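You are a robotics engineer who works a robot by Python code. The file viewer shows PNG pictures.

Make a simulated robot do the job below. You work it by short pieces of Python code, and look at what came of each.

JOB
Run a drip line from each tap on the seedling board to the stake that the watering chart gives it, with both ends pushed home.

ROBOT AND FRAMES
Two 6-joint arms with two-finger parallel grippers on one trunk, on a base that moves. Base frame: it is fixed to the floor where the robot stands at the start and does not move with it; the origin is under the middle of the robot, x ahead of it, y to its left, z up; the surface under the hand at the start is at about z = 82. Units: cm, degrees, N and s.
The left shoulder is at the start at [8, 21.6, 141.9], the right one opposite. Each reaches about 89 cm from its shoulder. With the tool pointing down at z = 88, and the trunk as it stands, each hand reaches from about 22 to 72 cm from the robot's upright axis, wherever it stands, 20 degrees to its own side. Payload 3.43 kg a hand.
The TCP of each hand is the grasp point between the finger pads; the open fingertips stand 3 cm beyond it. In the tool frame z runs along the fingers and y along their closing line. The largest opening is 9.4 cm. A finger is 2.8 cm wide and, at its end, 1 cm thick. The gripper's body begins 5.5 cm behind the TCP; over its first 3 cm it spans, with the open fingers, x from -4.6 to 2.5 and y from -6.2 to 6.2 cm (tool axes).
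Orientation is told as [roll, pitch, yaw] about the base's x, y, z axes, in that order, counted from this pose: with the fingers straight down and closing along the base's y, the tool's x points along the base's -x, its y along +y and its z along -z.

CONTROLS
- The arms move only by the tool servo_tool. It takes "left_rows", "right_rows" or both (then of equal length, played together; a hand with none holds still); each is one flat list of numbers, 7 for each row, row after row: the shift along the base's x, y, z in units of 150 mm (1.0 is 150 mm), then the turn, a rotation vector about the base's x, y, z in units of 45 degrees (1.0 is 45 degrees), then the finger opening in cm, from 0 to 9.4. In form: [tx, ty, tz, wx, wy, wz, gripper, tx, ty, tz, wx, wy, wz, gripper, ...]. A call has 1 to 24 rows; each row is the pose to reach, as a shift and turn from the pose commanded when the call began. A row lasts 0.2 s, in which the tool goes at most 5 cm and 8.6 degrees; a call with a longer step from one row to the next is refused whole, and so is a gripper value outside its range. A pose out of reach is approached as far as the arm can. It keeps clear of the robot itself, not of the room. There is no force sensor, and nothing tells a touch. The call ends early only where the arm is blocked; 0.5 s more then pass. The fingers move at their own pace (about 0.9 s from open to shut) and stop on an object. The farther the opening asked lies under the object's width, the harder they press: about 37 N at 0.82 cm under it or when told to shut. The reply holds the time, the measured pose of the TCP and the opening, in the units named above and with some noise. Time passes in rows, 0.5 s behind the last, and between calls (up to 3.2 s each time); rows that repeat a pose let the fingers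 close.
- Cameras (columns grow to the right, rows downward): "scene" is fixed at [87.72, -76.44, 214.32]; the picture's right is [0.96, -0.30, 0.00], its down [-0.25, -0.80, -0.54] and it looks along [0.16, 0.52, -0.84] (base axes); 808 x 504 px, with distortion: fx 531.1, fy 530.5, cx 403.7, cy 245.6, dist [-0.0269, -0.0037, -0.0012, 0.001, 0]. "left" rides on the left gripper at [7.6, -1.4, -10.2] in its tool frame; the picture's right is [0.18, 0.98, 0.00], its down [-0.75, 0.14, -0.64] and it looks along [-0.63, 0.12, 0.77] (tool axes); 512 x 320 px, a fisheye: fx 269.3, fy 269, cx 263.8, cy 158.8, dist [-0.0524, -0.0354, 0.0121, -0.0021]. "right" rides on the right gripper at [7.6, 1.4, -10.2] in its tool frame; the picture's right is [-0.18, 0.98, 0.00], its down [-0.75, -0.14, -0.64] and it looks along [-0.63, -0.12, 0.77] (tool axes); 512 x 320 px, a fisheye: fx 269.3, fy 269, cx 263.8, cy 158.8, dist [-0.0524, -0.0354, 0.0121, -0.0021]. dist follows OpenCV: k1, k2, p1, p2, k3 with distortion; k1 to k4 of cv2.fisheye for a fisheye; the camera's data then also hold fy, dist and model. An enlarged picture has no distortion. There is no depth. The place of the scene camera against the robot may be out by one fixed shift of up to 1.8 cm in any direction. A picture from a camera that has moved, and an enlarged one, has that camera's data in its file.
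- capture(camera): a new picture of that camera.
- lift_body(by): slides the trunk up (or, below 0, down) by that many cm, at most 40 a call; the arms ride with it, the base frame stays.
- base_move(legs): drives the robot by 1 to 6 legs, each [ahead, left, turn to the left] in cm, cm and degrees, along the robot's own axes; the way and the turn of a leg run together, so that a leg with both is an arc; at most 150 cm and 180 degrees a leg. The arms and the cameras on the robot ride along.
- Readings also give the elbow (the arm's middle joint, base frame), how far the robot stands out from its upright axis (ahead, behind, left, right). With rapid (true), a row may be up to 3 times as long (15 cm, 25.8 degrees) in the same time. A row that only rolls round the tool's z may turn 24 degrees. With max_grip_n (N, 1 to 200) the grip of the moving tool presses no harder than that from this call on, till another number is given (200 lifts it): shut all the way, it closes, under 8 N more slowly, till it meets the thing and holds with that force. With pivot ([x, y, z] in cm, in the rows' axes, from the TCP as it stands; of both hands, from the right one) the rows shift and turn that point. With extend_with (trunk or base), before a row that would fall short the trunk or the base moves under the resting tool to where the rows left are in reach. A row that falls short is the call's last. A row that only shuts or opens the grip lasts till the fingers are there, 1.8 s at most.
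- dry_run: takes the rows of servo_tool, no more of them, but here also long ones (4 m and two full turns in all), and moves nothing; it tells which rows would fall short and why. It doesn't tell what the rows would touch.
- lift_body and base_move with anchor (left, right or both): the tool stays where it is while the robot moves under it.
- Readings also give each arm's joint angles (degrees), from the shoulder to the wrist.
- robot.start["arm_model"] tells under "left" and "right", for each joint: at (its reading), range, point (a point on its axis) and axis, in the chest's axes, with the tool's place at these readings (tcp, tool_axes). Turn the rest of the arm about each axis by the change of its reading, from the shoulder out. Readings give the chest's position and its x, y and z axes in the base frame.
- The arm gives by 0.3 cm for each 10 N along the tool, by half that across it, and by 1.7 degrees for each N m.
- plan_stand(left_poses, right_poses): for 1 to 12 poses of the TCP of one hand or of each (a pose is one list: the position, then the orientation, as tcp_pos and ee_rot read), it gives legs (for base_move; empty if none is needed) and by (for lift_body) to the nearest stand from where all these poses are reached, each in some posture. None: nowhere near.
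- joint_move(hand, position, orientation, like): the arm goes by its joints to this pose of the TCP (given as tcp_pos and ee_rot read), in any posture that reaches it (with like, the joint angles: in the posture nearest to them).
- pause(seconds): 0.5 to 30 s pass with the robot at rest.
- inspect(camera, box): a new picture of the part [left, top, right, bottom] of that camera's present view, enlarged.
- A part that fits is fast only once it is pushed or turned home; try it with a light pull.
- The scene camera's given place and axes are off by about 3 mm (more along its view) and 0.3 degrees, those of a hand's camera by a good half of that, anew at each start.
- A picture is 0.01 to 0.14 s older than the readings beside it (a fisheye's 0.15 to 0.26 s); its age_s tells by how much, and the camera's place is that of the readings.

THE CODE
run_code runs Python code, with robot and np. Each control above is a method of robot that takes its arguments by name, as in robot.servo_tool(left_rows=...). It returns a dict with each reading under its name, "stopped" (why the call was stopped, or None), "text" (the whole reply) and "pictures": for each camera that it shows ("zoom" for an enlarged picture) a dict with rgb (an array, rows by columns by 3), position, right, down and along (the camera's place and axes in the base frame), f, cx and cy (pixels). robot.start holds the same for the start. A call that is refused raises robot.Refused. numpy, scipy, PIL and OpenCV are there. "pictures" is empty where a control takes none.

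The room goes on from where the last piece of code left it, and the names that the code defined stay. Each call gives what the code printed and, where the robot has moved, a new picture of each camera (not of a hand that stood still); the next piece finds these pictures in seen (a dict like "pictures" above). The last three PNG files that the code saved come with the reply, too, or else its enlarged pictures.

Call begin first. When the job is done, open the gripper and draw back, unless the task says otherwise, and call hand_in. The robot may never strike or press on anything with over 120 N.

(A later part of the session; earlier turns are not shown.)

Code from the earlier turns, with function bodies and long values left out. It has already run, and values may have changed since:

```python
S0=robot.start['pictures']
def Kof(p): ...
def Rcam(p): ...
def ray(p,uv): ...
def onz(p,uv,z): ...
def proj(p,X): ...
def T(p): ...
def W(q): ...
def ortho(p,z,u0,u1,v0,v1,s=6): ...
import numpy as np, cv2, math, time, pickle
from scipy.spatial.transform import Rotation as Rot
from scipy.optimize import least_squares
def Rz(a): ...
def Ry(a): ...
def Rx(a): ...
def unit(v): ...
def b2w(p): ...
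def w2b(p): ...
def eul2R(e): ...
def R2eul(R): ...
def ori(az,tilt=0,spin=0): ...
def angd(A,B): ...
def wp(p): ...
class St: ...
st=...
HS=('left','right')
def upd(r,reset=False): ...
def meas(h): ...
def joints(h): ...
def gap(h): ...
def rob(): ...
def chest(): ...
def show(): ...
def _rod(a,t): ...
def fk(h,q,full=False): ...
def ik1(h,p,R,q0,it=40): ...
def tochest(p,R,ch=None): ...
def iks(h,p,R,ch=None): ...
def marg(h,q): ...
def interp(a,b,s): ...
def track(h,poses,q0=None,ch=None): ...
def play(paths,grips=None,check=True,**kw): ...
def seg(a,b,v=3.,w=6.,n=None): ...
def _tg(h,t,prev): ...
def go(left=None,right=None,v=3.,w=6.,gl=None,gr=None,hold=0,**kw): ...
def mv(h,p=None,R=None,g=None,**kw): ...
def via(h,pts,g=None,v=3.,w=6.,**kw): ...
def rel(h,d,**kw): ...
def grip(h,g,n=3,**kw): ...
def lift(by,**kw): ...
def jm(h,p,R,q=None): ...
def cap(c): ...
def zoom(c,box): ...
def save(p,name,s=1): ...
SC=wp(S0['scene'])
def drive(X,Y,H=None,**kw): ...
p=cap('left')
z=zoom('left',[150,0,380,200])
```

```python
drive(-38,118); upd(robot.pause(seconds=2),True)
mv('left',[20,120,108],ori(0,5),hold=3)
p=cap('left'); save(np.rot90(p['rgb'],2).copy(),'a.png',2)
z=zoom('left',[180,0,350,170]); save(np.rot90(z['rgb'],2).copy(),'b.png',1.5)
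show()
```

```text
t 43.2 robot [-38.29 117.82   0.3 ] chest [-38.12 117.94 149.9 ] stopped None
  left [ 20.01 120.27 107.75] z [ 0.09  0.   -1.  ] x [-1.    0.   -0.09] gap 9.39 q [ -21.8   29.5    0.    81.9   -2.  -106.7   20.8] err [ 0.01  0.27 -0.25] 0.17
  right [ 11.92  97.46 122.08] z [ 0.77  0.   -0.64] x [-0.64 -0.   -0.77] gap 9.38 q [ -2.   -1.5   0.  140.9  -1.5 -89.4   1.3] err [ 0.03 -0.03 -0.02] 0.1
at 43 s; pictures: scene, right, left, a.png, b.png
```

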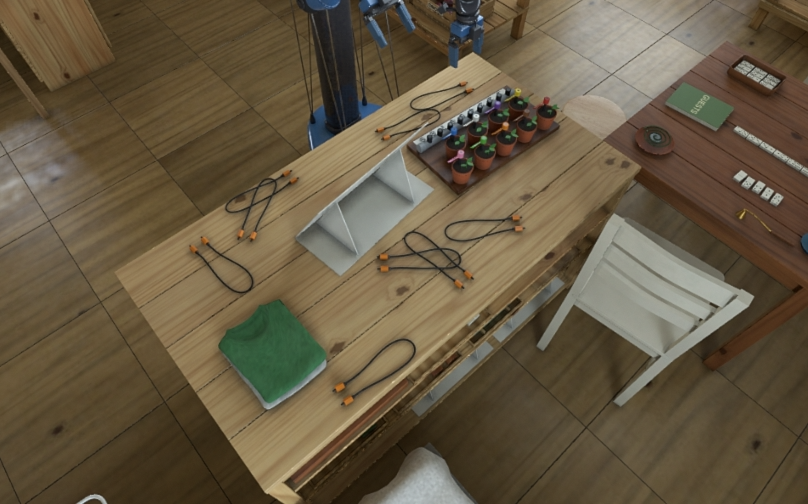

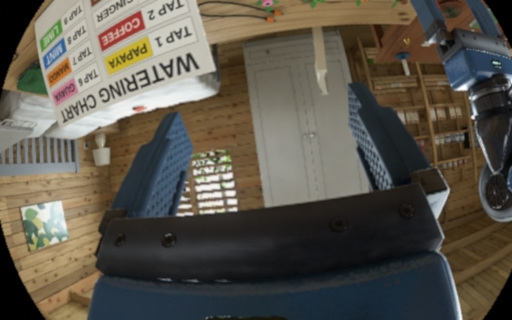

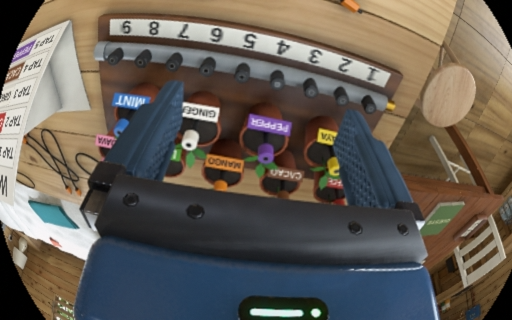

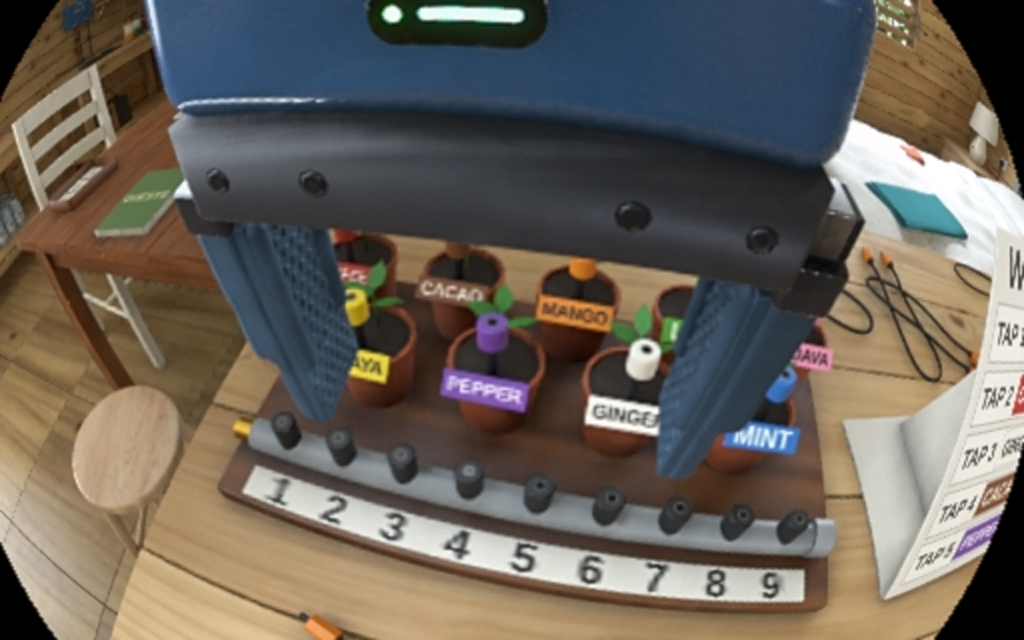

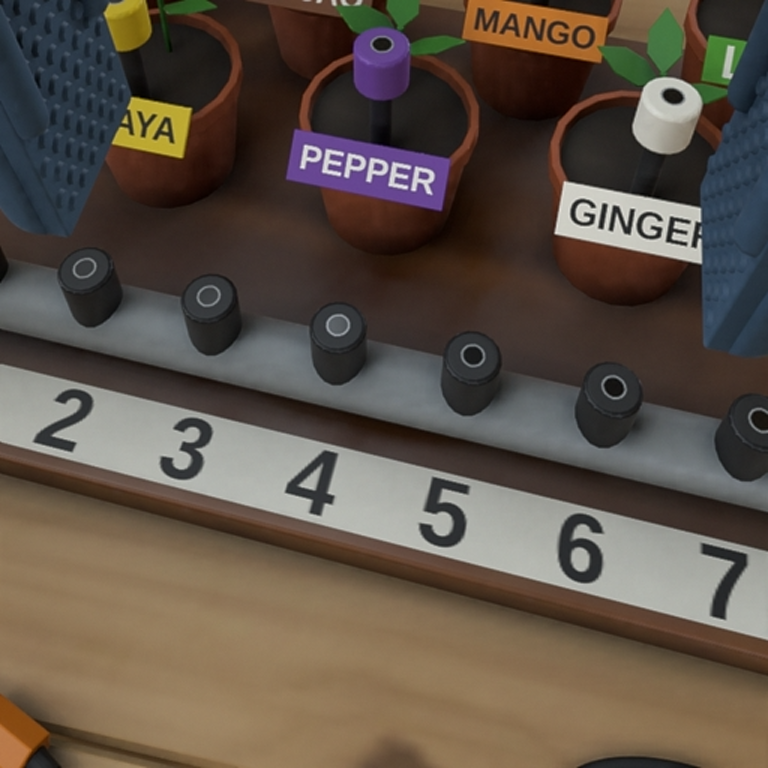

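```python
def tri(obs):
    A=np.zeros((3,3)); b=np.zeros(3); rs=[]
    for p,uv in obs:
        d=ray(p,uv)[0]; M=np.eye(3)-np.outer(d,d); A+=M; b+=M@p['position']; rs.append((M,p['position']))
    X=np.linalg.solve(A,b); return X,[round(float(np.linalg.norm(M@(X-o))),2) for M,o in rs]
zs=zoom('scene',[400,70,570,200])
spx=dict(t1=(492,77),t2=(457,98),t3=(421,120),t4=(383,142),t5=(346,165),t6=(308,188),t7=(269,212),t8=(229,236),t9=(188,260),yellow=(531,80),purple=(451,129),white=(368,180),blue=(282,232),red=(644,111),brown=(565,160),orange=(483,212),green=(398,265),pink=(309,321))
lpx=dict(t2=(85,267),t3=(208,295),t4=(338,325),t5=(472,355),t6=(615,387),purple=(382,44),white=(673,96))
for k,v in lpx.items(): print(k,tri([(zs,spx[k]),(z,511-np.array(v)/1.5)]))
print(z['f'],z['cx'],z['cy'],z['rgb'].shape)
z1=zoom('left',[225,30,310,115]); save(z1,'a.png',1.5); print({k:v for k,v in z1.items() if k!='rgb'})
z2=zoom('left',[225,110,310,195]); save(z2,'b.png',1.5)
```

```text
t2 (array([ 27.43, 131.67,  88.3 ]), [0.17, 0.17])
t3 (array([ 27.2 , 127.29,  88.22]), [0.19, 0.19])
t4 (array([ 26.92, 122.82,  88.2 ]), [0.23, 0.23])
t5 (array([ 26.72, 118.42,  88.1 ]), [0.24, 0.24])
t6 (array([ 26.51, 113.93,  88.07]), [0.22, 0.22])
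purple (array([ 33.77, 122.73,  94.38]), [0.19, 0.19])
white (array([ 33.32, 113.32,  94.26]), [0.24, 0.24])
655.5 251.7 481.3 (512, 512, 3)
{'position': array([ 11.45, 118.85, 117.19]), 'right': array([-0.18,  0.98, -0.01]), 'down': array([0.69, 0.14, 0.71]), 'along': array([ 0.7 ,  0.12, -0.71]), 'f': 1379.8, 'cx': 234.0, 'cy': 738.8, 'age_s': 0.184}
at 43 s; pictures: a.png, b.png
```

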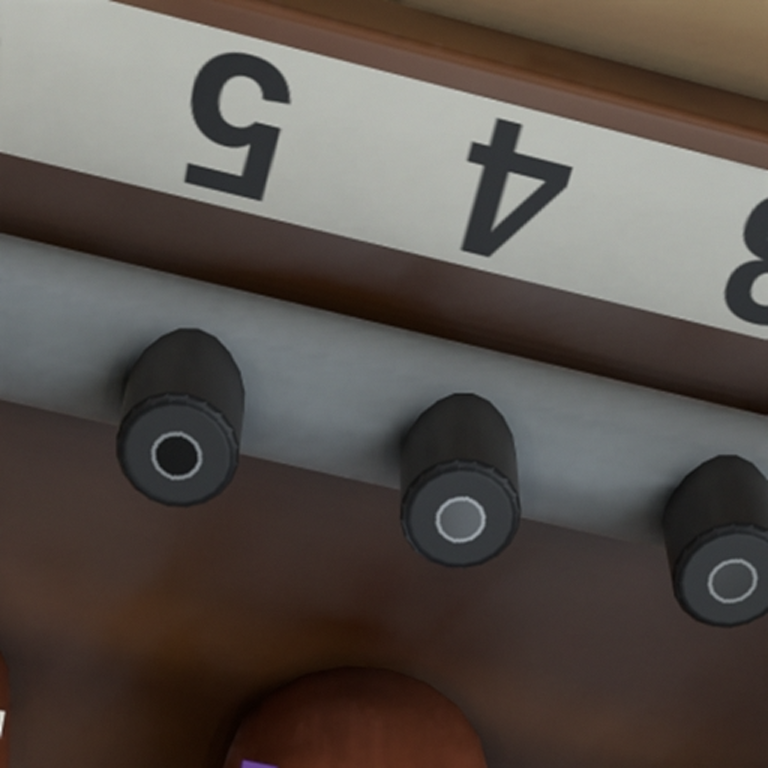

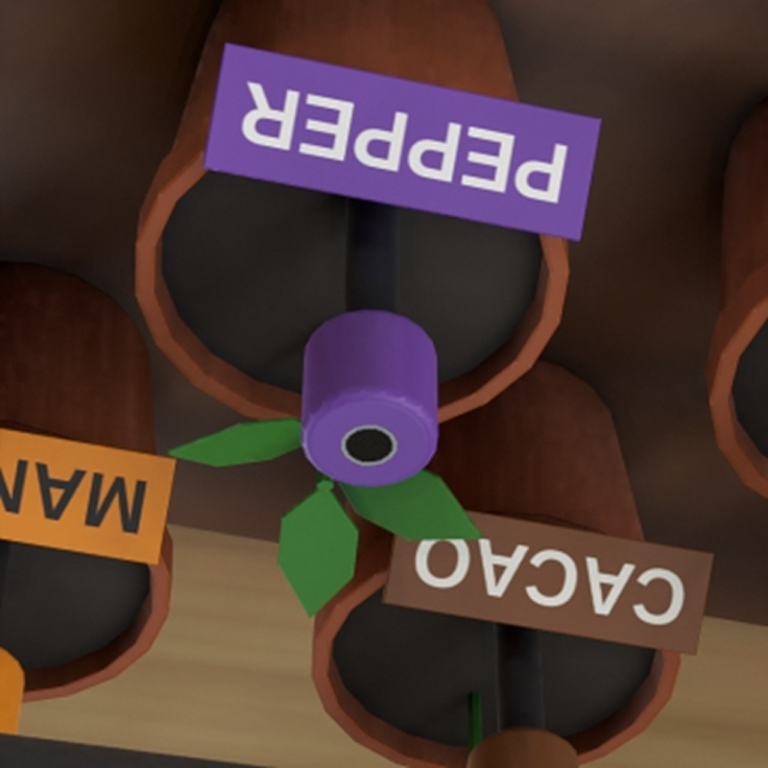

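```python
from scipy.ndimage import map_coordinates, gaussian_filter
from scipy.optimize import minimize
SK={k:onz(zs,v,88.15 if k[0]=='t' else 94.3)+[0,0.2,0] for k,v in spx.items()}
for k in SK: print(k,SK[k])
def rectify(p,c,half=1.0,s=60,ex=(1,0,0),ey=(0,1,0)):
    g=np.arange(-half,half+1e-6,1/s); a,b=np.meshgrid(g,g)
    P=np.array(c)+a[...,None]*np.array(ex)+b[...,None]*np.array(ey)
    uv=proj(p,P.reshape(-1,3)).reshape(len(g),len(g),2).astype(np.float32)
    return cv2.remap(np.ascontiguousarray(p['rgb']),uv[...,0],uv[...,1],cv2.INTER_CUBIC,borderMode=cv2.BORDER_REPLICATE),g
def ring(p,c,search=0.6):
    s=60; im,g=rectify(p,c,search+0.55,s); f=np.sqrt(im.astype(np.float32)+5)
    f=cv2.GaussianBlur(f,(0,0),1.0)
    gx=cv2.Sobel(f,cv2.CV_32F,1,0)/8; gy=cv2.Sobel(f,cv2.CV_32F,0,1)/8
    gx=gx.mean(2); gy=gy.mean(2); m=np.hypot(gx,gy); gx=gx/(m+0.08); gy=gy/(m+0.08)
    k=np.arange(-30,31)/s; a,b=np.meshgrid(k,k); r=np.hypot(a,b)+1e-9
    w=np.exp(-((r-0.305)/0.025)**2); w/=w.sum()
    sc_=cv2.filter2D(gx,-1,(w*a/r).astype(np.float32))+cv2.filter2D(gy,-1,(w*b/r).astype(np.float32))
    A,B=np.meshgrid(g,g); sc2=np.where(np.hypot(A,B)<=search,sc_,-1)
    i,j=np.unravel_index(sc2.argmax(),sc2.shape)
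    dx=(sc_[i,j-1]-sc_[i,j+1])/(2*(sc_[i,j-1]-2*sc_[i,j]+sc_[i,j+1])); dy=(sc_[i-1,j]-sc_[i+1,j])/(2*(sc_[i-1,j]-2*sc_[i,j]+sc_[i+1,j]))
    X=np.array(c)+[g[j]+np.clip(dx,-1,1)/s,g[i]+np.clip(dy,-1,1)/s,0]
    vis=im.copy(); cv2.circle(vis,(j,i),int(0.5*s),(255,0,0),1); cv2.circle(vis,(j,i),1,(255,0,0),-1)
    return X,proj(p,X),float(sc_[i,j]),vis
def zat(c,X,size=86,base=None):
    base=cap(c) if base is None else base
    u,v=proj(base,X); Wd,Hd=(808,504) if c=='scene' else (512,320)
    w,h=(size*808/507,size) if c=='scene' else (size,size)
    l=np.clip(u-w/2,0,Wd-w); t=np.clip(v-h/2,0,Hd-h)
    return zoom(c,[l,t,l+w,t+h])
def tile(ims,n=6):
    H=max(i.shape[0] for i in ims); Wd=max(i.shape[1] for i in ims)
    ims=[np.pad(i,((0,H-i.shape[0]),(0,Wd-i.shape[1]),(0,0))) for i in ims]
    ims=list(ims)+[np.zeros_like(ims[0])]*(-len(ims)%n)
    return np.vstack([np.hstack(ims[i:i+n]) for i in range(0,len(ims),n)])
t0=time.time()
P=[cap('left') for i in range(8)]
print(np.std([p['position'] for p in P],0), np.std([p['along'] for p in P],0)*57.3, time.time()-t0)
rr=robot.capture(camera='left'); print(rr.keys(), rr['text'])
vis=[]; OBS=[]
for k in SK:
    zz=zat('scene',SK[k],84,SC); X,uv,s,vi=ring(zz,SK[k]); vis.append(vi); print(k,X,round(s,2))
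    OBS.append(('scene',k,{a:b for a,b in zz.items() if a!='rgb'},uv,s))
save(tile(vis),'a.png'); print(time.time()-t0)
```

```text
t1 [ 27.56 136.17  88.15]
t2 [ 27.33 131.79  88.15]
t3 [ 27.14 127.32  88.15]
t4 [ 26.83 122.8   88.15]
t5 [ 26.67 118.33  88.15]
t6 [ 26.46 113.87  88.15]
t7 [ 26.28 109.33  88.15]
t8 [ 26.05 104.81  88.15]
t9 [ 25.76 100.31  88.15]
yellow [ 34.16 132.31  94.3 ]
purple [ 33.71 122.77  94.3 ]
white [ 33.27 113.23  94.3 ]
blue [ 32.77 103.78  94.3 ]
red [ 43.08 136.53  94.3 ]
brown [ 42.53 127.09  94.3 ]
orange [ 42.06 117.55  94.3 ]
green [ 41.53 108.11  94.3 ]
pink [41.03 98.57 94.3 ]
[0. 0. 0.] [0. 0. 0.] 9.099668025970459
dict_keys(['stopped', 'text', 'taken', 'pictures']) taken
t1 [ 27.55 136.19  88.15] 0.79
t2 [ 27.31 131.71  88.15] 0.75
t3 [ 27.09 127.19  88.15] 0.52
t4 [ 26.83 122.71  88.15] 0.59
t5 [ 26.6  118.21  88.15] 0.6
t6 [ 26.37 113.72  88.15] 0.69
t7 [ 26.12 109.22  88.15] 0.69
t8 [ 25.9  104.71  88.15] 0.82
t9 [ 25.66 100.2   88.15] 0.89
yellow [ 34.24 132.2   94.3 ] 0.83
purple [ 33.74 122.7   94.3 ] 0.66
white [ 33.24 113.2   94.3 ] 0.73
blue [ 32.73 103.7   94.3 ] 0.91
red [ 43.04 136.45  94.3 ] 0.82
brown [ 42.53 126.95  94.3 ] 0.84
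orange [ 42.04 117.46  94.3 ] 0.69
green [ 41.53 107.96  94.3 ] 0.68
pink [41.04 98.44 94.3 ] 0.76
29.97053289413452
at 43 s; pictures: a.png
```

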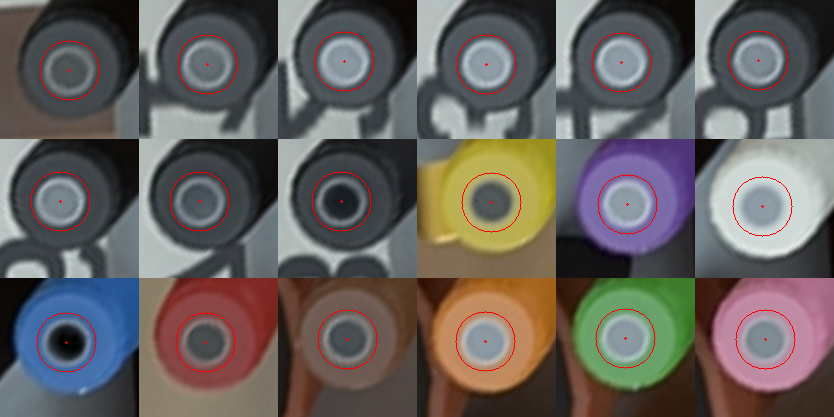

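```python
for (_,k,pp,uv,s) in OBS: SK[k]=onz(pp,uv,SK[k][2])
def CH(X,Y,Z,H=0): return (np.array([X,Y,Z],float),Rz(H))
print('pick mode A (camera on top), left hand, plug 48 ahead of the axis')
for zc in (149,130):
  for dy in (0,20):
    print('chest z',zc,'dy',dy)
    for az in range(-180,180,30):
        R=ori(az,45,180); p=np.array([10,dy,82.8])-3.2*R[:,2]
        print('  ',az,[ (np.round(q).astype(int).tolist()) for q in iks('left',p,R,CH(-38,0,zc))])
print('insert')
for zc in (149,135):
  for nm,P_ in (('tap',[26,10,89.4]),('far',[42,10,95.5])):
    print(zc,nm)
    for az in range(-120,121,30):
        R=ori(az,45); p=np.array(P_)-3.2*R[:,2]
        print('  ',az,[ (np.round(q).astype(int).tolist()) for q in iks('left',p,R,CH(-32,0,zc))])
```

```text
pick mode A (camera on top), left hand, plug 48 ahead of the axis
chest z 149 dy 0
   -180 []
   -150 []
   -120 []
   -90 [[-7, 14, 55, 48, -70, 79], [-7, 14, 55, -132, 70, -101]]
   -60 [[-13, -1, 73, 45, -48, 109], [-13, -1, 73, -135, 48, -71]]
   -30 []
   0 [[-43, -2, 74, -43, -45, -113], [-43, -2, 74, 137, 45, 67]]
   30 [[-50, 12, 58, -48, -68, -82], [-50, 12, 58, 132, 68, 98]]
   60 []
   90 []
   120 []
   150 []
chest z 149 dy 20
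   -180 []
   -150 []
   -120 []
   -90 [[21, 19, 47, 41, -86, 59], [21, 19, 47, -139, 86, -121]]
   -60 [[22, 2, 70, 47, -72, 82], [22, 2, 70, -133, 72, -98]]
   -30 [[15, -10, 83, 44, -46, 111], [15, -10, 83, -136, 46, -69]]
   0 [[-4, -15, 87, -6, -27, -172]]
   30 [[-21, -9, 81, -46, -51, -106], [-21, -9, 81, 134, 51, 74]]
   60 [[-27, 5, 67, -47, -75, -79], [-27, 5, 67, 133, 75, 101]]
   90 [[-25, 22, 42, -40, -87, -55], [-25, 22, 42, 140, 87, 125]]
   120 []
   150 []
chest z 130 dy 0
   -180 []
   -150 []
   -120 [[-8, 22, 78, 45, -112, 81], [-8, 22, 78, -135, 112, -99]]
   -90 [[-7, 8, 97, 45, -96, 106], [-7, 8, 97, -135, 96, -74]]
   -60 [[-13, -4, 112, 32, -76, 134], [-13, -4, 112, -148, 76, -46]]
   -30 []
   0 [[-43, -5, 113, -30, -74, -137], [-43, -5, 113, 150, 74, 43]]
   30 [[-50, 6, 99, -44, -94, -109], [-50, 6, 99, 136, 94, 72]]
   60 [[-49, 20, 80, -46, -111, -84], [-49, 20, 80, 134, 111, 96]]
   90 []
   120 []
   150 []
chest z 130 dy 20
   -180 []
   -150 []
   -120 []
   -90 [[21, 12, 92, 47, -115, 86], [21, 12, 92, -133, 115, -94]]
   -60 [[22, -1, 109, 45, -97, 108], [22, -1, 109, -135, 97, -72]]
   -30 [[15, -14, 121, 31, -74, 135], [15, -14, 121, -149, 74, -45]]
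   0 []
   30 [[-21, -12, 119, -34, -78, -130], [-21, -12, 119, 146, 78, 50]]
   60 [[-27, 1, 106, -46, -100, -104], [-27, 1, 106, 134, 100, 76]]
   90 []
   120 []
   150 []
insert
149 tap
   -120 []
   -90 [[6, 30, 43, 45, -82, -107], [6, 30, 43, -135, 82, 73]]
   -60 [[4, 11, 71, 44, -66, -77], [4, 11, 71, -136, 66, 103]]
   -30 [[-5, 1, 83, 25, -45, -36], [-5, 1, 83, -155, 45, 144]]
   0 [[-19, 0, 84, -20, -43, 29], [-19, 0, 84, 160, 43, -151]]
   30 [[-29, 10, 73, -43, -63, 73], [-29, 10, 73, 137, 63, -107]]
   60 [[-32, 27, 48, -46, -80, 103], [-32, 27, 48, 134, 80, -77]]
   90 []
   120 []
149 far
   -120 []
   -90 []
   -60 []
   -30 [[-4, 28, 57, 26, -46, -38], [-4, 28, 57, -154, 46, 142]]
   0 [[-13, 26, 60, -14, -43, 20]]
   30 [[-21, 37, 41, -43, -55, 69], [-21, 37, 41, 137, 55, -111]]
   60 []
   90 []
   120 []
135 tap
   -120 [[3, 41, 48, 40, -112, -115], [3, 41, 48, -140, 112, 65]]
   -90 [[6, 25, 77, 46, -102, -86], [6, 25, 77, -134, 102, 94]]
   -60 [[4, 11, 97, 40, -85, -59], [4, 11, 97, -140, 85, 121]]
   -30 [[-5, 1, 109, 19, -69, -25], [-5, 1, 109, -161, 69, 155]]
   0 [[-19, 1, 109, -15, -67, 20]]
   30 [[-29, 9, 99, -38, -83, 55], [-29, 9, 99, 142, 83, -125]]
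   60 [[-32, 23, 80, -46, -100, 83], [-32, 23, 80, 134, 100, -97]]
   90 [[-30, 39, 52, -41, -111, 111], [-30, 39, 52, 139, 111, -69]]
   120 []
135 far
   -120 []
   -90 []
   -60 [[3, 39, 62, 40, -80, -62], [3, 39, 62, -140, 80, 118]]
   -30 [[-4, 28, 82, 20, -69, -27], [-4, 28, 82, -160, 69, 153]]
   0 [[-13, 27, 84, -10, -67, 13]]
   30 [[-21, 35, 71, -35, -76, 51], [-21, 35, 71, 145, 76, -129]]
   60 [[-24, 54, 34, -45, -85, 87], [-24, 54, 34, 135, 85, -93]]
   90 []
   120 []
at 43 s; pictures: none, as the robot has not moved
```

```python
def free_px(h,uv):
    u,v=uv
    if h=='left': return (190<u<328 and 12<v<178) or (12<v<72 and 100<u<420)
    return (200<u<340 and 12<v<190) or (12<v<74 and 100<u<420)
OB2=[]
def survey(h,nmax=7):
    upd(robot.pause(seconds=1.0)); b=cap(h); ks=[k for k in SK if free_px(h,proj(b,SK[k])) and (SK[k]-b['position'])@b['along']>5 and -unit(SK[k]-b['position'])[2]>0.3]
    if len(ks)>nmax: ks=[ks[int(i)] for i in np.linspace(0,len(ks)-1,nmax)]
    vis=[]
    for k in ks:
        zz=zat(h,SK[k],86,b); X,uv,s,vi=ring(zz,SK[k],0.9); vis.append(cv2.resize(vi,(100,100)))
        OB2.append(dict(c=h,k=k,p={a:b_ for a,b_ in zz.items() if a!='rgb'},uv=uv,s=s,tool=meas(h),t=st.r['clock']))
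        print(k,X-SK[k],round(s,2),end=' | ')
    print(); return vis
drive(-33,118); upd(robot.pause(seconds=3),True)
vis=survey('left')
for P_,R in (([24,132,104],ori(-30,20)),([34,128,104],ori(-60,25)),([24,112,104],ori(0,22)),([30,114,105],ori(25,15)),([15,125,97],ori(0,35))):
    mv('left',P_,R); vis+=survey('left')
save(tile(vis,10),'a.png'); show()
```

```text
t2 [0.47 0.22 0.  ] 0.86 | t3 [0.46 0.27 0.  ] 0.77 | t5 [0.47 0.32 0.  ] 0.89 | t6 [0.47 0.35 0.  ] 0.92 | t8 [0.47 0.44 0.  ] 0.92 | t9 [0.47 0.47 0.  ] 0.92 | orange [0.43 0.26 0.  ] 0.92 | 
t1 [ 0.31 -0.03  0.  ] 0.85 | t2 [ 0.33 -0.02  0.  ] 0.89 | t4 [0.36 0.03 0.  ] 0.9 | t5 [0.35 0.06 0.  ] 0.9 | yellow [ 0.44 -0.15  0.  ] 0.91 | purple [ 0.46 -0.15  0.  ] 0.86 | orange [ 0.41 -0.09  0.  ] 0.77 | 
t5 [0.37 0.09 0.  ] 0.92 | t6 [0.36 0.11 0.  ] 0.92 | t7 [0.37 0.14 0.  ] 0.92 | purple [ 0.4  -0.16  0.  ] 0.91 | orange [ 0.35 -0.14  0.  ] 0.87 | green [ 0.39 -0.17  0.  ] 0.89 | 
t3 [0.27 0.13 0.  ] 0.87 | t4 [0.3  0.17 0.  ] 0.86 | t5 [0.29 0.23 0.  ] 0.78 | t6 [0.3  0.29 0.  ] 0.91 | white [0.33 0.21 0.  ] 0.93 | orange [0.2  0.21 0.  ] 0.93 | green [0.2  0.28 0.  ] 0.93 | 
t3 [0.47 0.22 0.  ] 0.86 | t4 [0.49 0.26 0.  ] 0.79 | purple [0.51 0.23 0.  ] 0.86 | white [0.53 0.28 0.  ] 0.88 | brown [0.44 0.27 0.  ] 0.9 | orange [0.43 0.29 0.  ] 0.91 | 
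t2 [0.44 0.28 0.  ] 0.92 | t3 [0.42 0.3  0.  ] 0.91 | t4 [0.46 0.3  0.  ] 0.93 | 
t 63.7 robot [-32.85 117.85   0.1 ] chest [-32.89 118.12 149.82] stopped None
  left [ 14.91 125.26  97.08] z [ 0.57 -0.   -0.82] x [-0.82  0.   -0.57] gap 9.39 q [-27.1  -6.6   0.  104.  -16.3 -66.3  29.2] err [-0.09  0.26  0.08] 0.2
  right [ 17.06  97.62 122.06] z [ 0.76  0.   -0.64] x [-0.64 -0.   -0.76] gap 9.38 q [ -2.   -1.5   0.  140.9  -1.5 -89.4   1.3] err [ 0.09  0.05 -0.01] 0.0
at 64 s; pictures: scene, right, left, a.png
```

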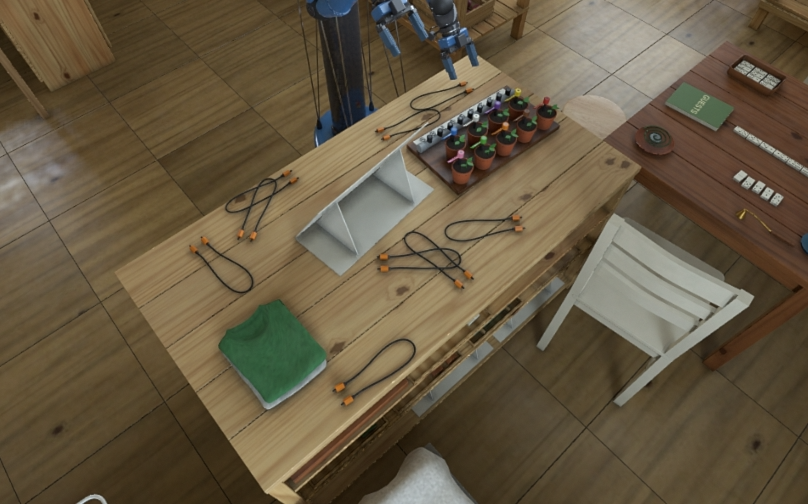

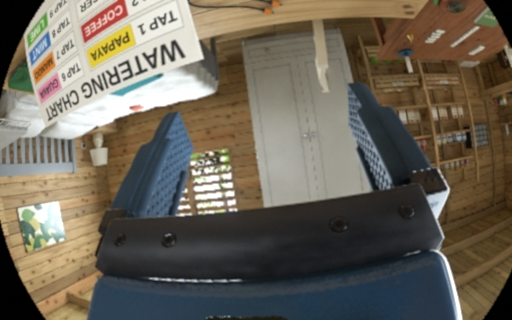

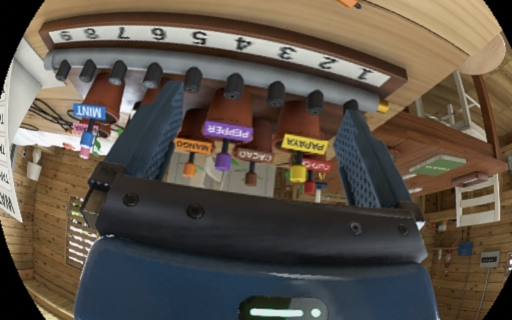

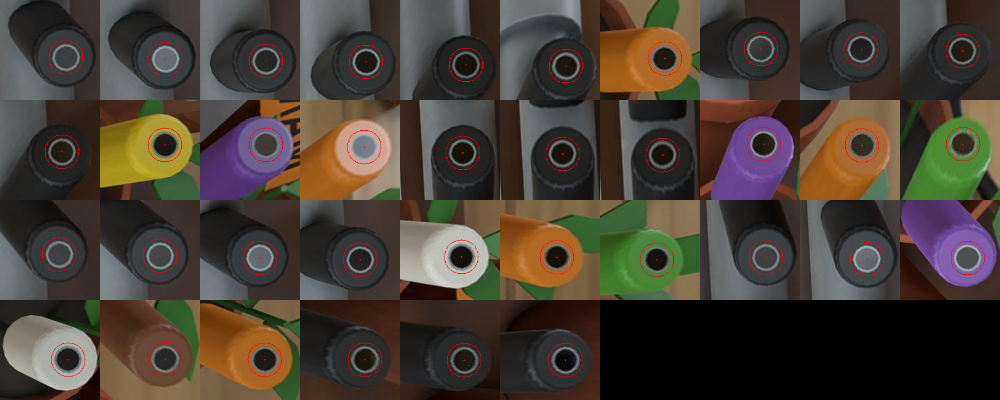

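```python
vis=[]
mv('left',[18,132,104],ori(-20,25))
mv('left',[22,132,104],ori(-70,25,0))
mv('left',[24,128,102],ori(-70,25,-80)); vis+=survey('left')
mv('left',[26,126,102],ori(-70,35,-160)); vis+=survey('left')
print(joints('left'))
mv('left',[22,134,106],ori(-70,25,-80))
mv('left',[18,140,108],ori(-20,25,0))
mv('left',[14,150,116],ori(0,45,0))
for P_,R in (([20,108,106],ori(0,12)),([24,106,104],ori(30,20)),([32,112,104],ori(60,25)),([26,118,104],ori(0,22)),([28,116,105],ori(-20,20)),([15,112,97],ori(0,35))):
    mv('right',P_,R); vis+=survey('right')
save(tile(vis,10),'a.png'); show()
```

```text
t3 [0.44 0.14 0.  ] 0.87 | t4 [0.46 0.13 0.  ] 0.9 | t5 [0.46 0.17 0.  ] 0.91 | t6 [0.47 0.18 0.  ] 0.92 | purple [0.57 0.01 0.  ] 0.88 | blue [ 0.6  -0.05  0.  ] 0.9 | 
t3 [0.28 0.23 0.  ] 0.89 | t4 [0.3  0.25 0.  ] 0.89 | t5 [0.29 0.3  0.  ] 0.89 | t6 [0.28 0.35 0.  ] 0.91 | purple [0.28 0.14 0.  ] 0.9 | orange [0.16 0.2  0.  ] 0.92 | 
[ -3.2  18.9   0.   81.5  31.9 -85.8  94.9]
t3 [0.42 0.37 0.  ] 0.86 | t4 [0.42 0.34 0.  ] 0.87 | t6 [0.4  0.33 0.  ] 0.91 | t8 [0.36 0.32 0.  ] 0.93 | t9 [0.35 0.31 0.  ] 0.92 | blue [0.59 0.13 0.  ] 0.92 | pink [0.62 0.12 0.  ] 0.86 | 
t4 [0.59 0.63 0.  ] 0.86 | t5 [0.56 0.57 0.  ] 0.85 | t6 [0.55 0.52 0.  ] 0.76 | t8 [0.52 0.44 0.  ] 0.91 | white [0.78 0.48 0.  ] 0.4 | blue [0.85 0.32 0.  ] 0.74 | green [-0.09 -0.38  0.  ] 0.36 | 
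t3 [0.3  0.42 0.  ] 0.85 | t4 [0.31 0.39 0.  ] 0.85 | purple [0.5  0.55 0.  ] 0.84 | white [0.48 0.34 0.  ] 0.71 | red [-0.05 -0.5   0.  ] 0.29 | brown [0.63 0.67 0.  ] 0.66 | green [0.62 0.25 0.  ] 0.92 | 
t7 [0.29 0.27 0.  ] 0.92 | t8 [0.28 0.26 0.  ] 0.92 | purple [0.64 0.29 0.  ] 0.92 | white [0.6 0.1 0. ] 0.88 | orange [0.74 0.21 0.  ] 0.92 | 
t7 [0.39 0.36 0.  ] 0.92 | t8 [0.36 0.35 0.  ] 0.92 | t9 [0.36 0.33 0.  ] 0.92 | purple [0.65 0.33 0.  ] 0.92 | white [0.61 0.17 0.  ] 0.9 | orange [0.73 0.27 0.  ] 0.92 | green [0.68 0.12 0.  ] 0.86 | 
t5 [0.8  0.45 0.  ] 0.42 | t6 [0.8  0.35 0.  ] 0.92 | t7 [0.8  0.26 0.  ] 0.91 | t8 [0.76 0.17 0.  ] 0.86 | 
t 98.9 robot [-32.85 117.85   0.1 ] chest [-32.88 118.06 149.77] stopped None
  left [ 14.21 149.97 115.87] z [ 0.7   0.   -0.71] x [-0.71  0.   -0.7 ] gap 9.39 q [ 22.8  -6.3   0.  135.1  16.1 -86.4 -17.9] err [ 0.21 -0.03 -0.13] 0.21
  right [ 15.2  111.77  96.8 ] z [ 0.58  0.   -0.82] x [-0.82 -0.   -0.58] gap 9.38 q [-28.5  -5.6   0.  102.7 -17.6 -66.5  31.3] err [ 0.2  -0.23 -0.2 ] 0.14
at 99 s; pictures: scene, right, left, a.png
```

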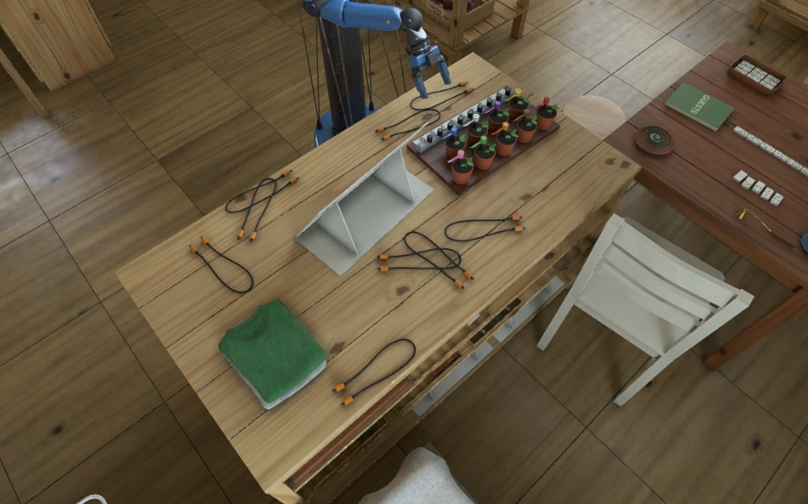

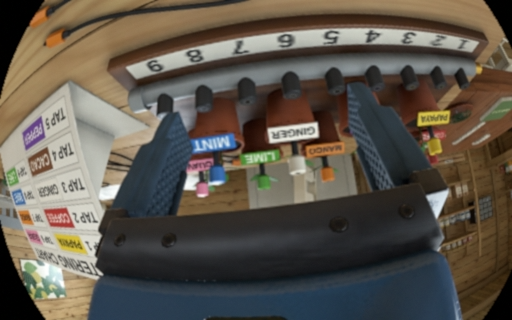

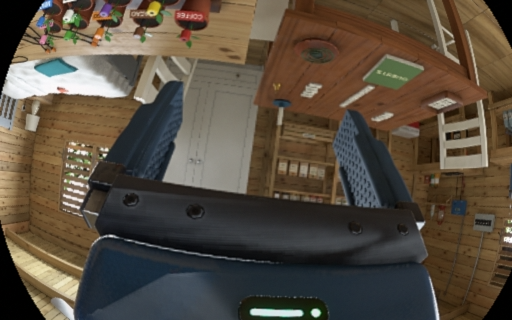

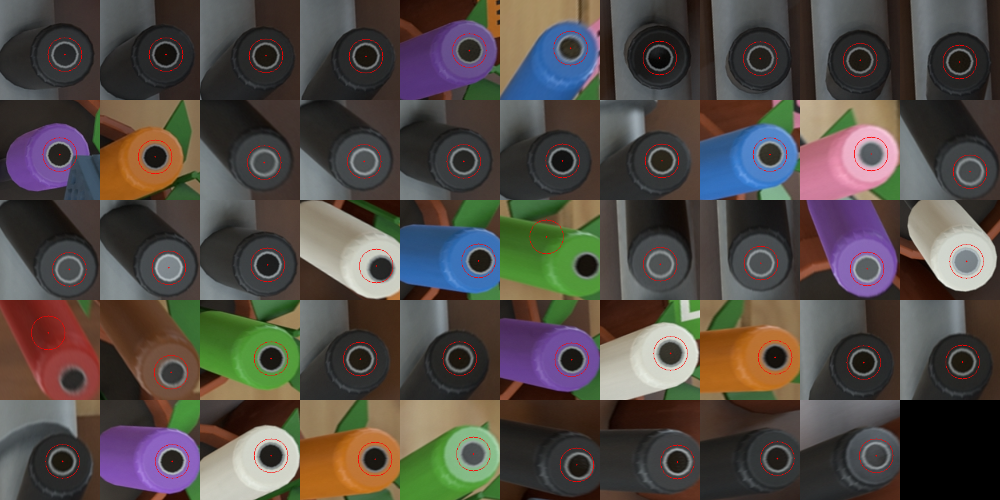

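```python
for h in HS:
    M=np.array([np.r_[o['tool'][1].T@(o['p']['position']-o['tool'][0]),Rot.from_matrix(o['tool'][1].T@Rcam(o['p'])).as_rotvec(degrees=True)] for o in OB2 if o['c']==h])
    print(h,M.mean(0),M.std(0))
good=[o for o in OB2 if o['s']>0.75]+[dict(c='scene',k=k,p=pp,uv=uv,s=s,t=-1) for (_,k,pp,uv,s) in OBS]
KS=list(SK); views=sorted({(o['c'],o['t']) for o in good if o['c']!='scene'})
def corr(p,d):
    q=dict(p); R=Rcam(p); q['position']=p['position']+R@d[:3]; R2=R@Rot.from_rotvec(d[3:6],degrees=True).as_matrix()
    q['right'],q['down'],q['along']=R2.T; return q
def unpack(x):
    C=dict(left=x[0:6],right=x[6:12],scene=x[12:18]); S={k:np.r_[x[20+2*i:22+2*i],x[18] if k[0]=='t' else x[19]] for i,k in enumerate(KS)}
    return C,S,x[56:].reshape(-1,6)
def res(x):
    C,S,Vw=unpack(x); r=[]
    for o in good:
        d=C[o['c']].copy()
        if o['c']!='scene': d=d+Vw[views.index((o['c'],o['t']))]
        q=corr(o['p'],d); dist=np.linalg.norm(S[o['k']]-q['position'])
        r+=list((proj(q,S[o['k']])-o['uv'])/q['f']*dist/0.015)
    for h in HS: r+=list(C[h]/[.2,.2,.2,.25,.25,.25])
    r+=list(C['scene']/[1.2,1.2,1.2,.4,.4,.4]); r+=list((Vw/[.04,.04,.04,.1,.1,.1]).ravel())
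    return np.array(r)
x0=np.r_[np.zeros(18),88.15,94.3,np.array([SK[k][:2] for k in KS]).ravel(),np.zeros(6*len(views))]
so=least_squares(res,x0,loss='soft_l1')
CC,S_,Vw=unpack(so.x); print(CC); print('rms',np.sqrt((so.fun[:2*len(good)]**2).mean())*0.015); print(Vw.std(0))
cov=np.linalg.inv(so.jac.T@so.jac); print('sd',np.sqrt(np.diag(cov))[:24])
for k in KS: print(k,S_[k])
```

```text
left [  7.58  -1.4  -10.28 -33.23 -27.54  75.94] [0.09 0.14 0.05 0.1  0.06 0.09]
right [  7.57   1.44 -10.15 -28.94 -34.87  96.06] [0.05 0.12 0.06 0.09 0.1  0.04]
{'left': array([ 0.03, -0.02, -0.16, -0.03,  0.02, -0.02]), 'right': array([-0.04, -0.16,  0.21,  0.01,  0.08, -0.09]), 'scene': array([-0.07, -1.04,  1.23, -0.25,  0.25, -0.16])}
rms 0.004551871144289001
[0.03 0.03 0.03 0.07 0.06 0.06]
sd [0.04 0.07 0.1  0.06 0.09 0.08 0.06 0.07 0.1  0.09 0.11 0.08 0.29 0.22 0.51 0.06 0.08 0.09 0.07 0.07 0.05 0.07 0.05 0.06]
t1 [ 27.83 136.34  88.22]
t2 [ 27.6  131.88  88.22]
t3 [ 27.38 127.4   88.22]
t4 [ 27.15 122.94  88.22]
t5 [ 26.91 118.47  88.22]
t6 [ 26.68 114.01  88.22]
t7 [ 26.45 109.54  88.22]
t8 [ 26.22 105.07  88.22]
t9 [ 25.98 100.59  88.22]
yellow [ 34.51 132.25  94.47]
purple [ 34.02 122.83  94.47]
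white [ 33.53 113.4   94.47]
blue [ 33.03 103.97  94.47]
red [ 43.19 136.53  94.47]
brown [ 42.69 127.1   94.47]
orange [ 42.21 117.67  94.47]
green [ 41.72 108.23  94.47]
pink [41.25 98.8  94.47]
at 99 s; pictures: none, as the robot has not moved
```

```python
mv('right',[15,102,102],ori(0,35))
def mount(h,p): 
    t,R=meas(h); return np.r_[R.T@(p['position']-t),Rot.from_matrix(R.T@Rcam(p)).as_rotvec(degrees=True)]
print(st.r['clock'],meas('right')[0]-st.cmd['right'][0],chest()[0],list(st.r['pictures']),mount('right',wp(st.r['pictures']['right'])) if st.r['pictures'] else '')
for i in range(12):
    upd(robot.pause(seconds=0.5)); s=''
    if i%3==2: s=mount('right',cap('right'))
    print(st.r['clock'],meas('right')[0]-st.cmd['right'][0],Rot.from_matrix(meas('right')[1]@st.cmd['right'][1].T).as_rotvec(degrees=True),chest()[0],s)
```

```text
100.3 [ 0.06  0.24 -0.25] [-32.88 118.04 149.77] [] 
100.8 [ 0.07  0.26 -0.27] [-0.08 -0.1  -0.06] [-32.87 118.05 149.77] 
101.3 [ 0.07  0.28 -0.26] [-0.08 -0.1  -0.06] [-32.86 118.07 149.77] 
101.8 [ 0.07  0.28 -0.27] [-0.08 -0.1  -0.06] [-32.86 118.07 149.77] [  7.56   1.32 -10.02 -28.97 -34.86  96.1 ]
102.3 [ 0.07  0.27 -0.27] [-0.08 -0.1  -0.06] [-32.87 118.06 149.77] 
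102.8 [ 0.07  0.27 -0.27] [-0.08 -0.1  -0.06] [-32.87 118.06 149.77] 
103.3 [ 0.07  0.28 -0.27] [-0.08 -0.1  -0.06] [-32.86 118.07 149.77] [  7.57   1.31 -10.03 -28.98 -34.86  96.1 ]
103.8 [ 0.07  0.28 -0.27] [-0.08 -0.1  -0.06] [-32.86 118.07 149.77] 
104.3 [ 0.07  0.28 -0.27] [-0.08 -0.1  -0.06] [-32.86 118.07 149.77] 
104.8 [ 0.07  0.28 -0.27] [-0.08 -0.1  -0.06] [-32.87 118.06 149.77] [  7.57   1.31 -10.03 -28.98 -34.86  96.1 ]
105.4 [ 0.07  0.28 -0.27] [-0.08 -0.1  -0.06] [-32.86 118.07 149.77] 
105.9 [ 0.07  0.28 -0.27] [-0.08 -0.1  -0.06] [-32.86 118.07 149.77] 
106.4 [ 0.07  0.28 -0.27] [-0.08 -0.1  -0.06] [-32.86 118.07 149.77] [  7.57   1.31 -10.03 -28.97 -34.86  96.1 ]
at 106 s; pictures: scene, right
```

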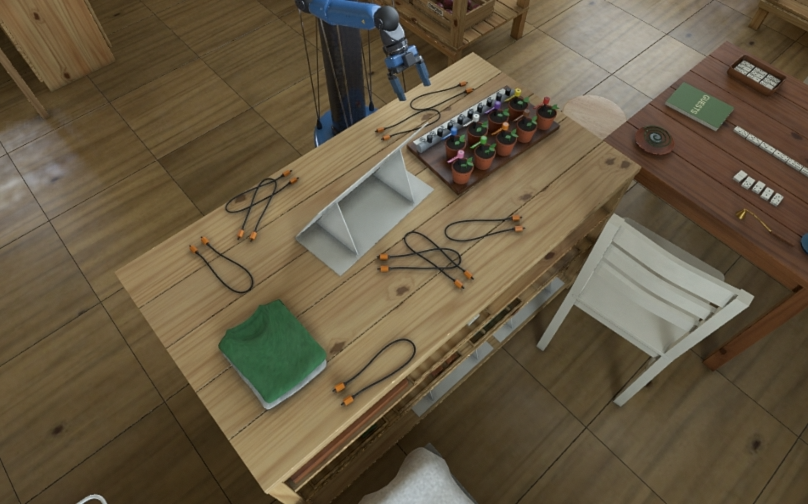

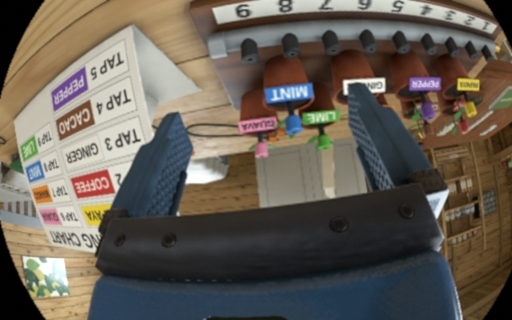

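```python
def grid(x):
    X0,Y0,a,s,zt,zs_,dn,df,yn,yf=x; e1=np.array([math.cos(a),math.sin(a),0]); e2=np.array([-math.sin(a),math.cos(a),0]); o=np.array([X0,Y0,0]); S={}
    for i in range(9): S['t%d'%(i+1)]=o+s*4.5*(4-i)*e2+[0,0,zt]
    for i,k in enumerate(['yellow','purple','white','blue']): S[k]=o+dn*e1+(yn+s*9.5*(1.5-i))*e2+[0,0,zs_]
    for i,k in enumerate(['red','brown','orange','green','pink']): S[k]=o+df*e1+(yf+s*9.5*(2-i))*e2+[0,0,zs_]
    return S
for sv,ss in ((1,1),(1,1e-4),(0.3,1e-4)):
    def res(x):
        C=dict(left=x[0:6],right=x[6:12],scene=x[12:18]); S=grid(x[18:28]); Vw=x[28:].reshape(-1,6); r=[]
        for o in good:
            d=C[o['c']].copy()
            if o['c']!='scene': d=d+Vw[views.index((o['c'],o['t']))]
            q=corr(o['p'],d); dist=np.linalg.norm(S[o['k']]-q['position'])
            r+=list((proj(q,S[o['k']])-o['uv'])/q['f']*dist/0.008)
        for h in HS: r+=list(C[h]/[.2,.2,.2,.2,.2,.2])
        r+=list(C['scene']/[1.2,1.2,1.2,.3,.3,.3]); r+=list((Vw/[.04,.04,.04,.08,.08,.08]/sv).ravel()); r.append((x[21]-1)/ss)
        return np.array(r)
    so=least_squares(res,np.r_[np.zeros(18),26.9,118.5,-0.05,1,88.2,94.45,6.9,15.3,0,0,np.zeros(6*len(views))],loss='soft_l1')
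    x=so.x; print(sv,ss,'cost',round(so.cost,1),'rms',round(np.sqrt((so.fun[:2*len(good)]**2).mean())*0.008,4),x[:18],np.round(x[18:28],3).tolist(),x[28:].reshape(-1,6).std(0))
    if (sv,ss)==(1,1e-4): XB=x.copy()
```

```text
1 1 cost 49.5 rms 0.0043 [ 0.03 -0.02 -0.15 -0.03 -0.   -0.   -0.04 -0.17  0.22  0.03  0.08 -0.07 -0.19 -1.11  1.24 -0.26  0.28 -0.14] [26.91, 118.476, -0.052, 0.994, 88.217, 94.475, 6.866, 15.315, -0.004, -0.006] [0.05 0.05 0.04 0.05 0.05 0.05]
1 0.0001 cost 51.9 rms 0.0043 [ 0.06  0.05 -0.33 -0.02 -0.01  0.01 -0.07 -0.09  0.05  0.04  0.07 -0.07 -0.37 -0.9   0.19 -0.26  0.29 -0.13] [26.871, 118.487, -0.053, 1.0, 88.231, 94.527, 6.906, 15.406, -0.004, -0.006] [0.06 0.05 0.04 0.06 0.03 0.05]
0.3 0.0001 cost 148.5 rms 0.0055 [ 0.05  0.08 -0.37 -0.03 -0.01  0.02 -0.06 -0.06  0.01 -0.02  0.08 -0.06 -0.44 -0.98  0.18 -0.28  0.31 -0.13] [26.864, 118.498, -0.053, 1.0, 88.265, 94.567, 6.904, 15.403, -0.006, -0.008] [0.06 0.04 0.03 0.07 0.03 0.04]
at 106 s; pictures: none, as the robot has not moved
```

```python
CC=dict(left=XB[0:6],right=XB[6:12],scene=XB[12:18]); SK=grid(XB[18:28])
MNT={}
for h,y in (('left',-1.42),('right',1.42)):
    Rm=Rot.from_matrix(np.array([o['tool'][1].T@Rcam(o['p']) for o in OB2 if o['c']==h])).mean().as_matrix()
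    MNT[h]=(np.array([7.575,y,-10.21])+Rm@CC[h][:3], Rm@Rot.from_rotvec(CC[h][3:],degrees=True).as_matrix())
def cap(c):
    r=robot.capture(camera=c); q=corr(wp(r['pictures'][c]),CC[c]); q['cam']=c; return q
def zoom(c,box):
    r=robot.inspect(camera=c,box=[int(round(x)) for x in box]); q=corr(wp(r['pictures']['zoom']),CC[c]); q['cam']=c; return q
SC=corr(wp(S0['scene']),CC['scene'])
def toolof(p):
    t,Rm=MNT[p['cam']]; R=Rcam(p)@Rm.T; return p['position']-R@t,R
def camat(h,pose):
    t,Rm=MNT[h]; R=pose[1]@Rm; q={k:S0[h][k] for k in ('f','fy','cx','cy','dist')}; q.update(position=pose[0]+pose[1]@t,right=R[:,0],down=R[:,1],along=R[:,2],cam=h); return q
def base_of(c): return SC if c=='scene' else camat(c,meas(c))
def zat(c,X,size=86):
    u,v=proj(base_of(c),X); Wd,Hd=(808,504) if c=='scene' else (512,320)
    w,h=(size*808/507,size) if c=='scene' else (size,size)
    l=np.clip(u-w/2,0,Wd-w); t=np.clip(v-h/2,0,Hd-h)
    return zoom(c,[l,t,l+w,t+h])
pickle.dump((CC,SK,MNT),open('cal.pkl','wb'))
mv('right',[17,110,103],ori(70,35))
mv('left',[21,130,104],ori(-25,10),g=1.6,hold=4)
z=zat('right',meas('left')[0]+[0,0,5],190)
tp,tR=meas('left'); 
im,g=rectify(z,tp+tR@[0,-1.3,-4],8.5,45,tR[:,0],tR[:,2])
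for k in range(-8,9):
    i=int(round((k+8.5)*45)); cv2.line(im,(i,0),(i,8),(255,255,0)); cv2.putText(im,str(k),(i-6,20),0,0.4,(255,255,0)); cv2.line(im,(0,i),(8,i),(255,255,0)); cv2.putText(im,str(k-4),(10,i+4),0,0.4,(255,255,0))
save(im,'a.png')
z=zoom('left',[190,50,340,200]); save(z,'b.png',1.5); show()
```

```text
t 112.1 robot [-32.85 117.85   0.1 ] chest [-32.82 118.04 149.77] stopped None
  left [ 21.12 130.11 104.  ] z [ 0.16 -0.07 -0.99] x [-0.89  0.42 -0.17] gap 1.57 q [ -10.8   14.8    0.    97.3    2.4 -102.5  -13.8] err [0.12 0.11 0.  ] 0.32
  right [ 17.23 109.88 103.  ] z [ 0.2   0.54 -0.82] x [-0.28 -0.77 -0.58] gap 9.38 q [ -3.4   4.5   0.  102.5  31.8 -90.9 -61.2] err [ 0.23 -0.12  0.  ] 0.22
at 112 s; pictures: scene, right, left, a.png, b.png
```

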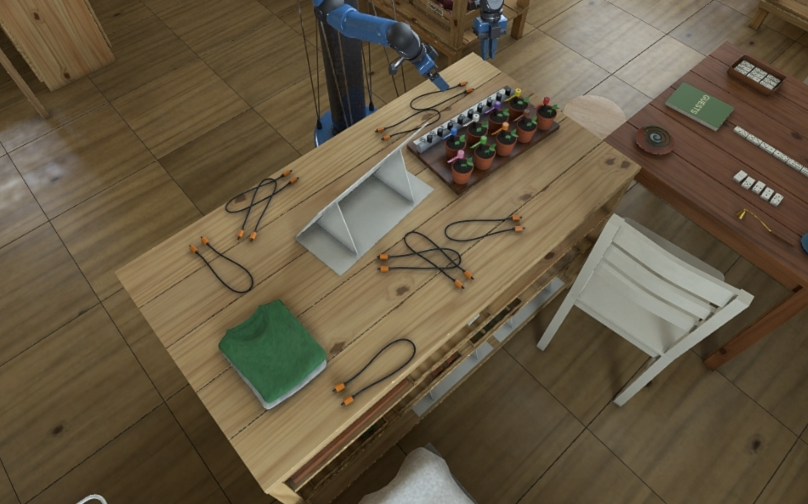

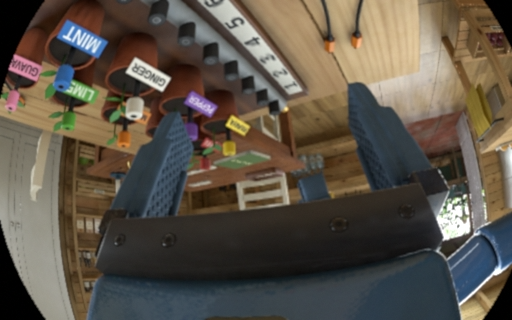

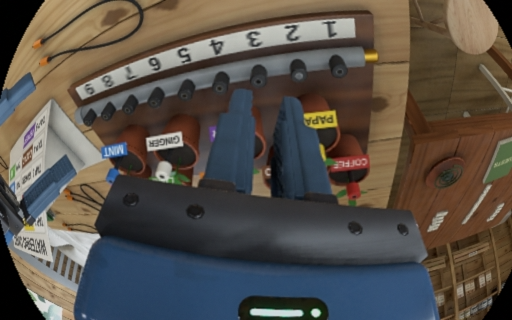

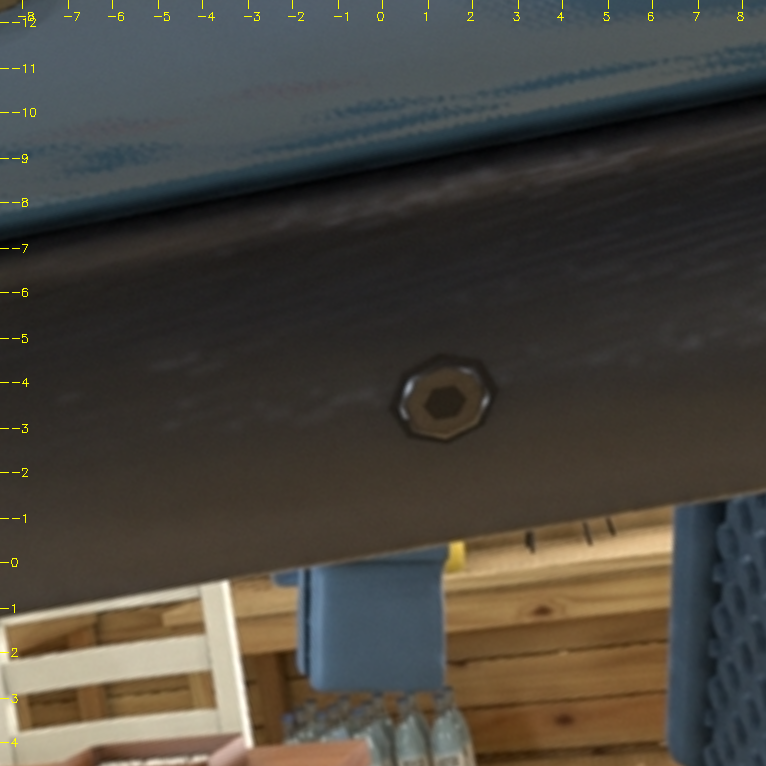

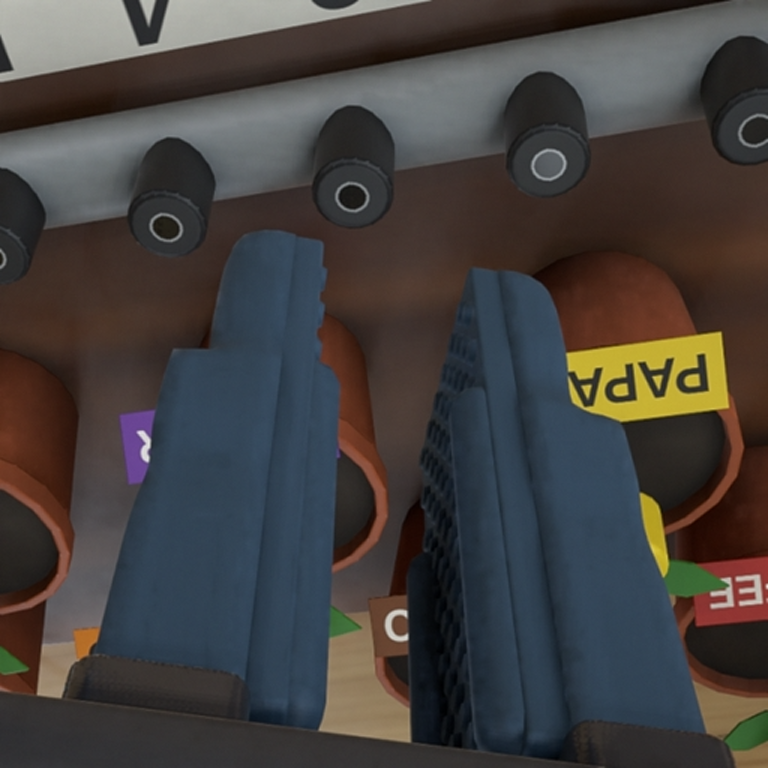

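```python
mv('right',[14,92,112],ori(10,40))
def topview(p,X0,X1,Y0,Y1,z=82.3,s=16,grid_=5):
    xs=np.arange(X1,X0,-1/s); ys=np.arange(Y1,Y0,-1/s); yy,xx=np.meshgrid(ys,xs)
    uv=proj(p,np.stack([xx,yy,np.full_like(xx,z)],-1).reshape(-1,3)).reshape(len(xs),len(ys),2).astype(np.float32)
    im=cv2.remap(np.ascontiguousarray(p['rgb']),uv[...,0],uv[...,1],cv2.INTER_CUBIC)
    for Y in range(int(math.ceil(Y0/grid_)*grid_),int(Y1)+1,grid_):
        j=int((Y1-Y)*s); cv2.putText(im,str(Y),(j-12,12),0,0.4,(255,255,255),1)
        for X in range(int(math.ceil(X0/grid_)*grid_),int(X1)+1,grid_): cv2.circle(im,(j,int((X1-X)*s)),1,(0,255,255),-1)
    for X in range(int(math.ceil(X0/grid_)*grid_),int(X1)+1,grid_): cv2.putText(im,str(X),(0,int((X1-X)*s)+4),0,0.4,(255,255,255),1)
    return im
def scene_top(X0,X1,Y0,Y1,z=82.3,s=14):
    uv=proj(SC,[[X0,Y0,z],[X0,Y1,z],[X1,Y0,z],[X1,Y1,z]]); lo=np.maximum(uv.min(0),0); hi=np.minimum(uv.max(0),[808,504])
    return topview(zoom('scene',[lo[0],lo[1],hi[0],hi[1]]),X0,X1,Y0,Y1,z,s)
mv('left',[12,133,100],ori(-25,5),g=6)
mv('left',[11,130,90],ori(-10,0),hold=5)
save(scene_top(-2,28,85,148),'a.png')
V1=zat('left',[12,131,82.8],130); save(V1,'b.png',1.5)
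```

```text
at 118 s; pictures: scene, right, left, a.png, b.png
```

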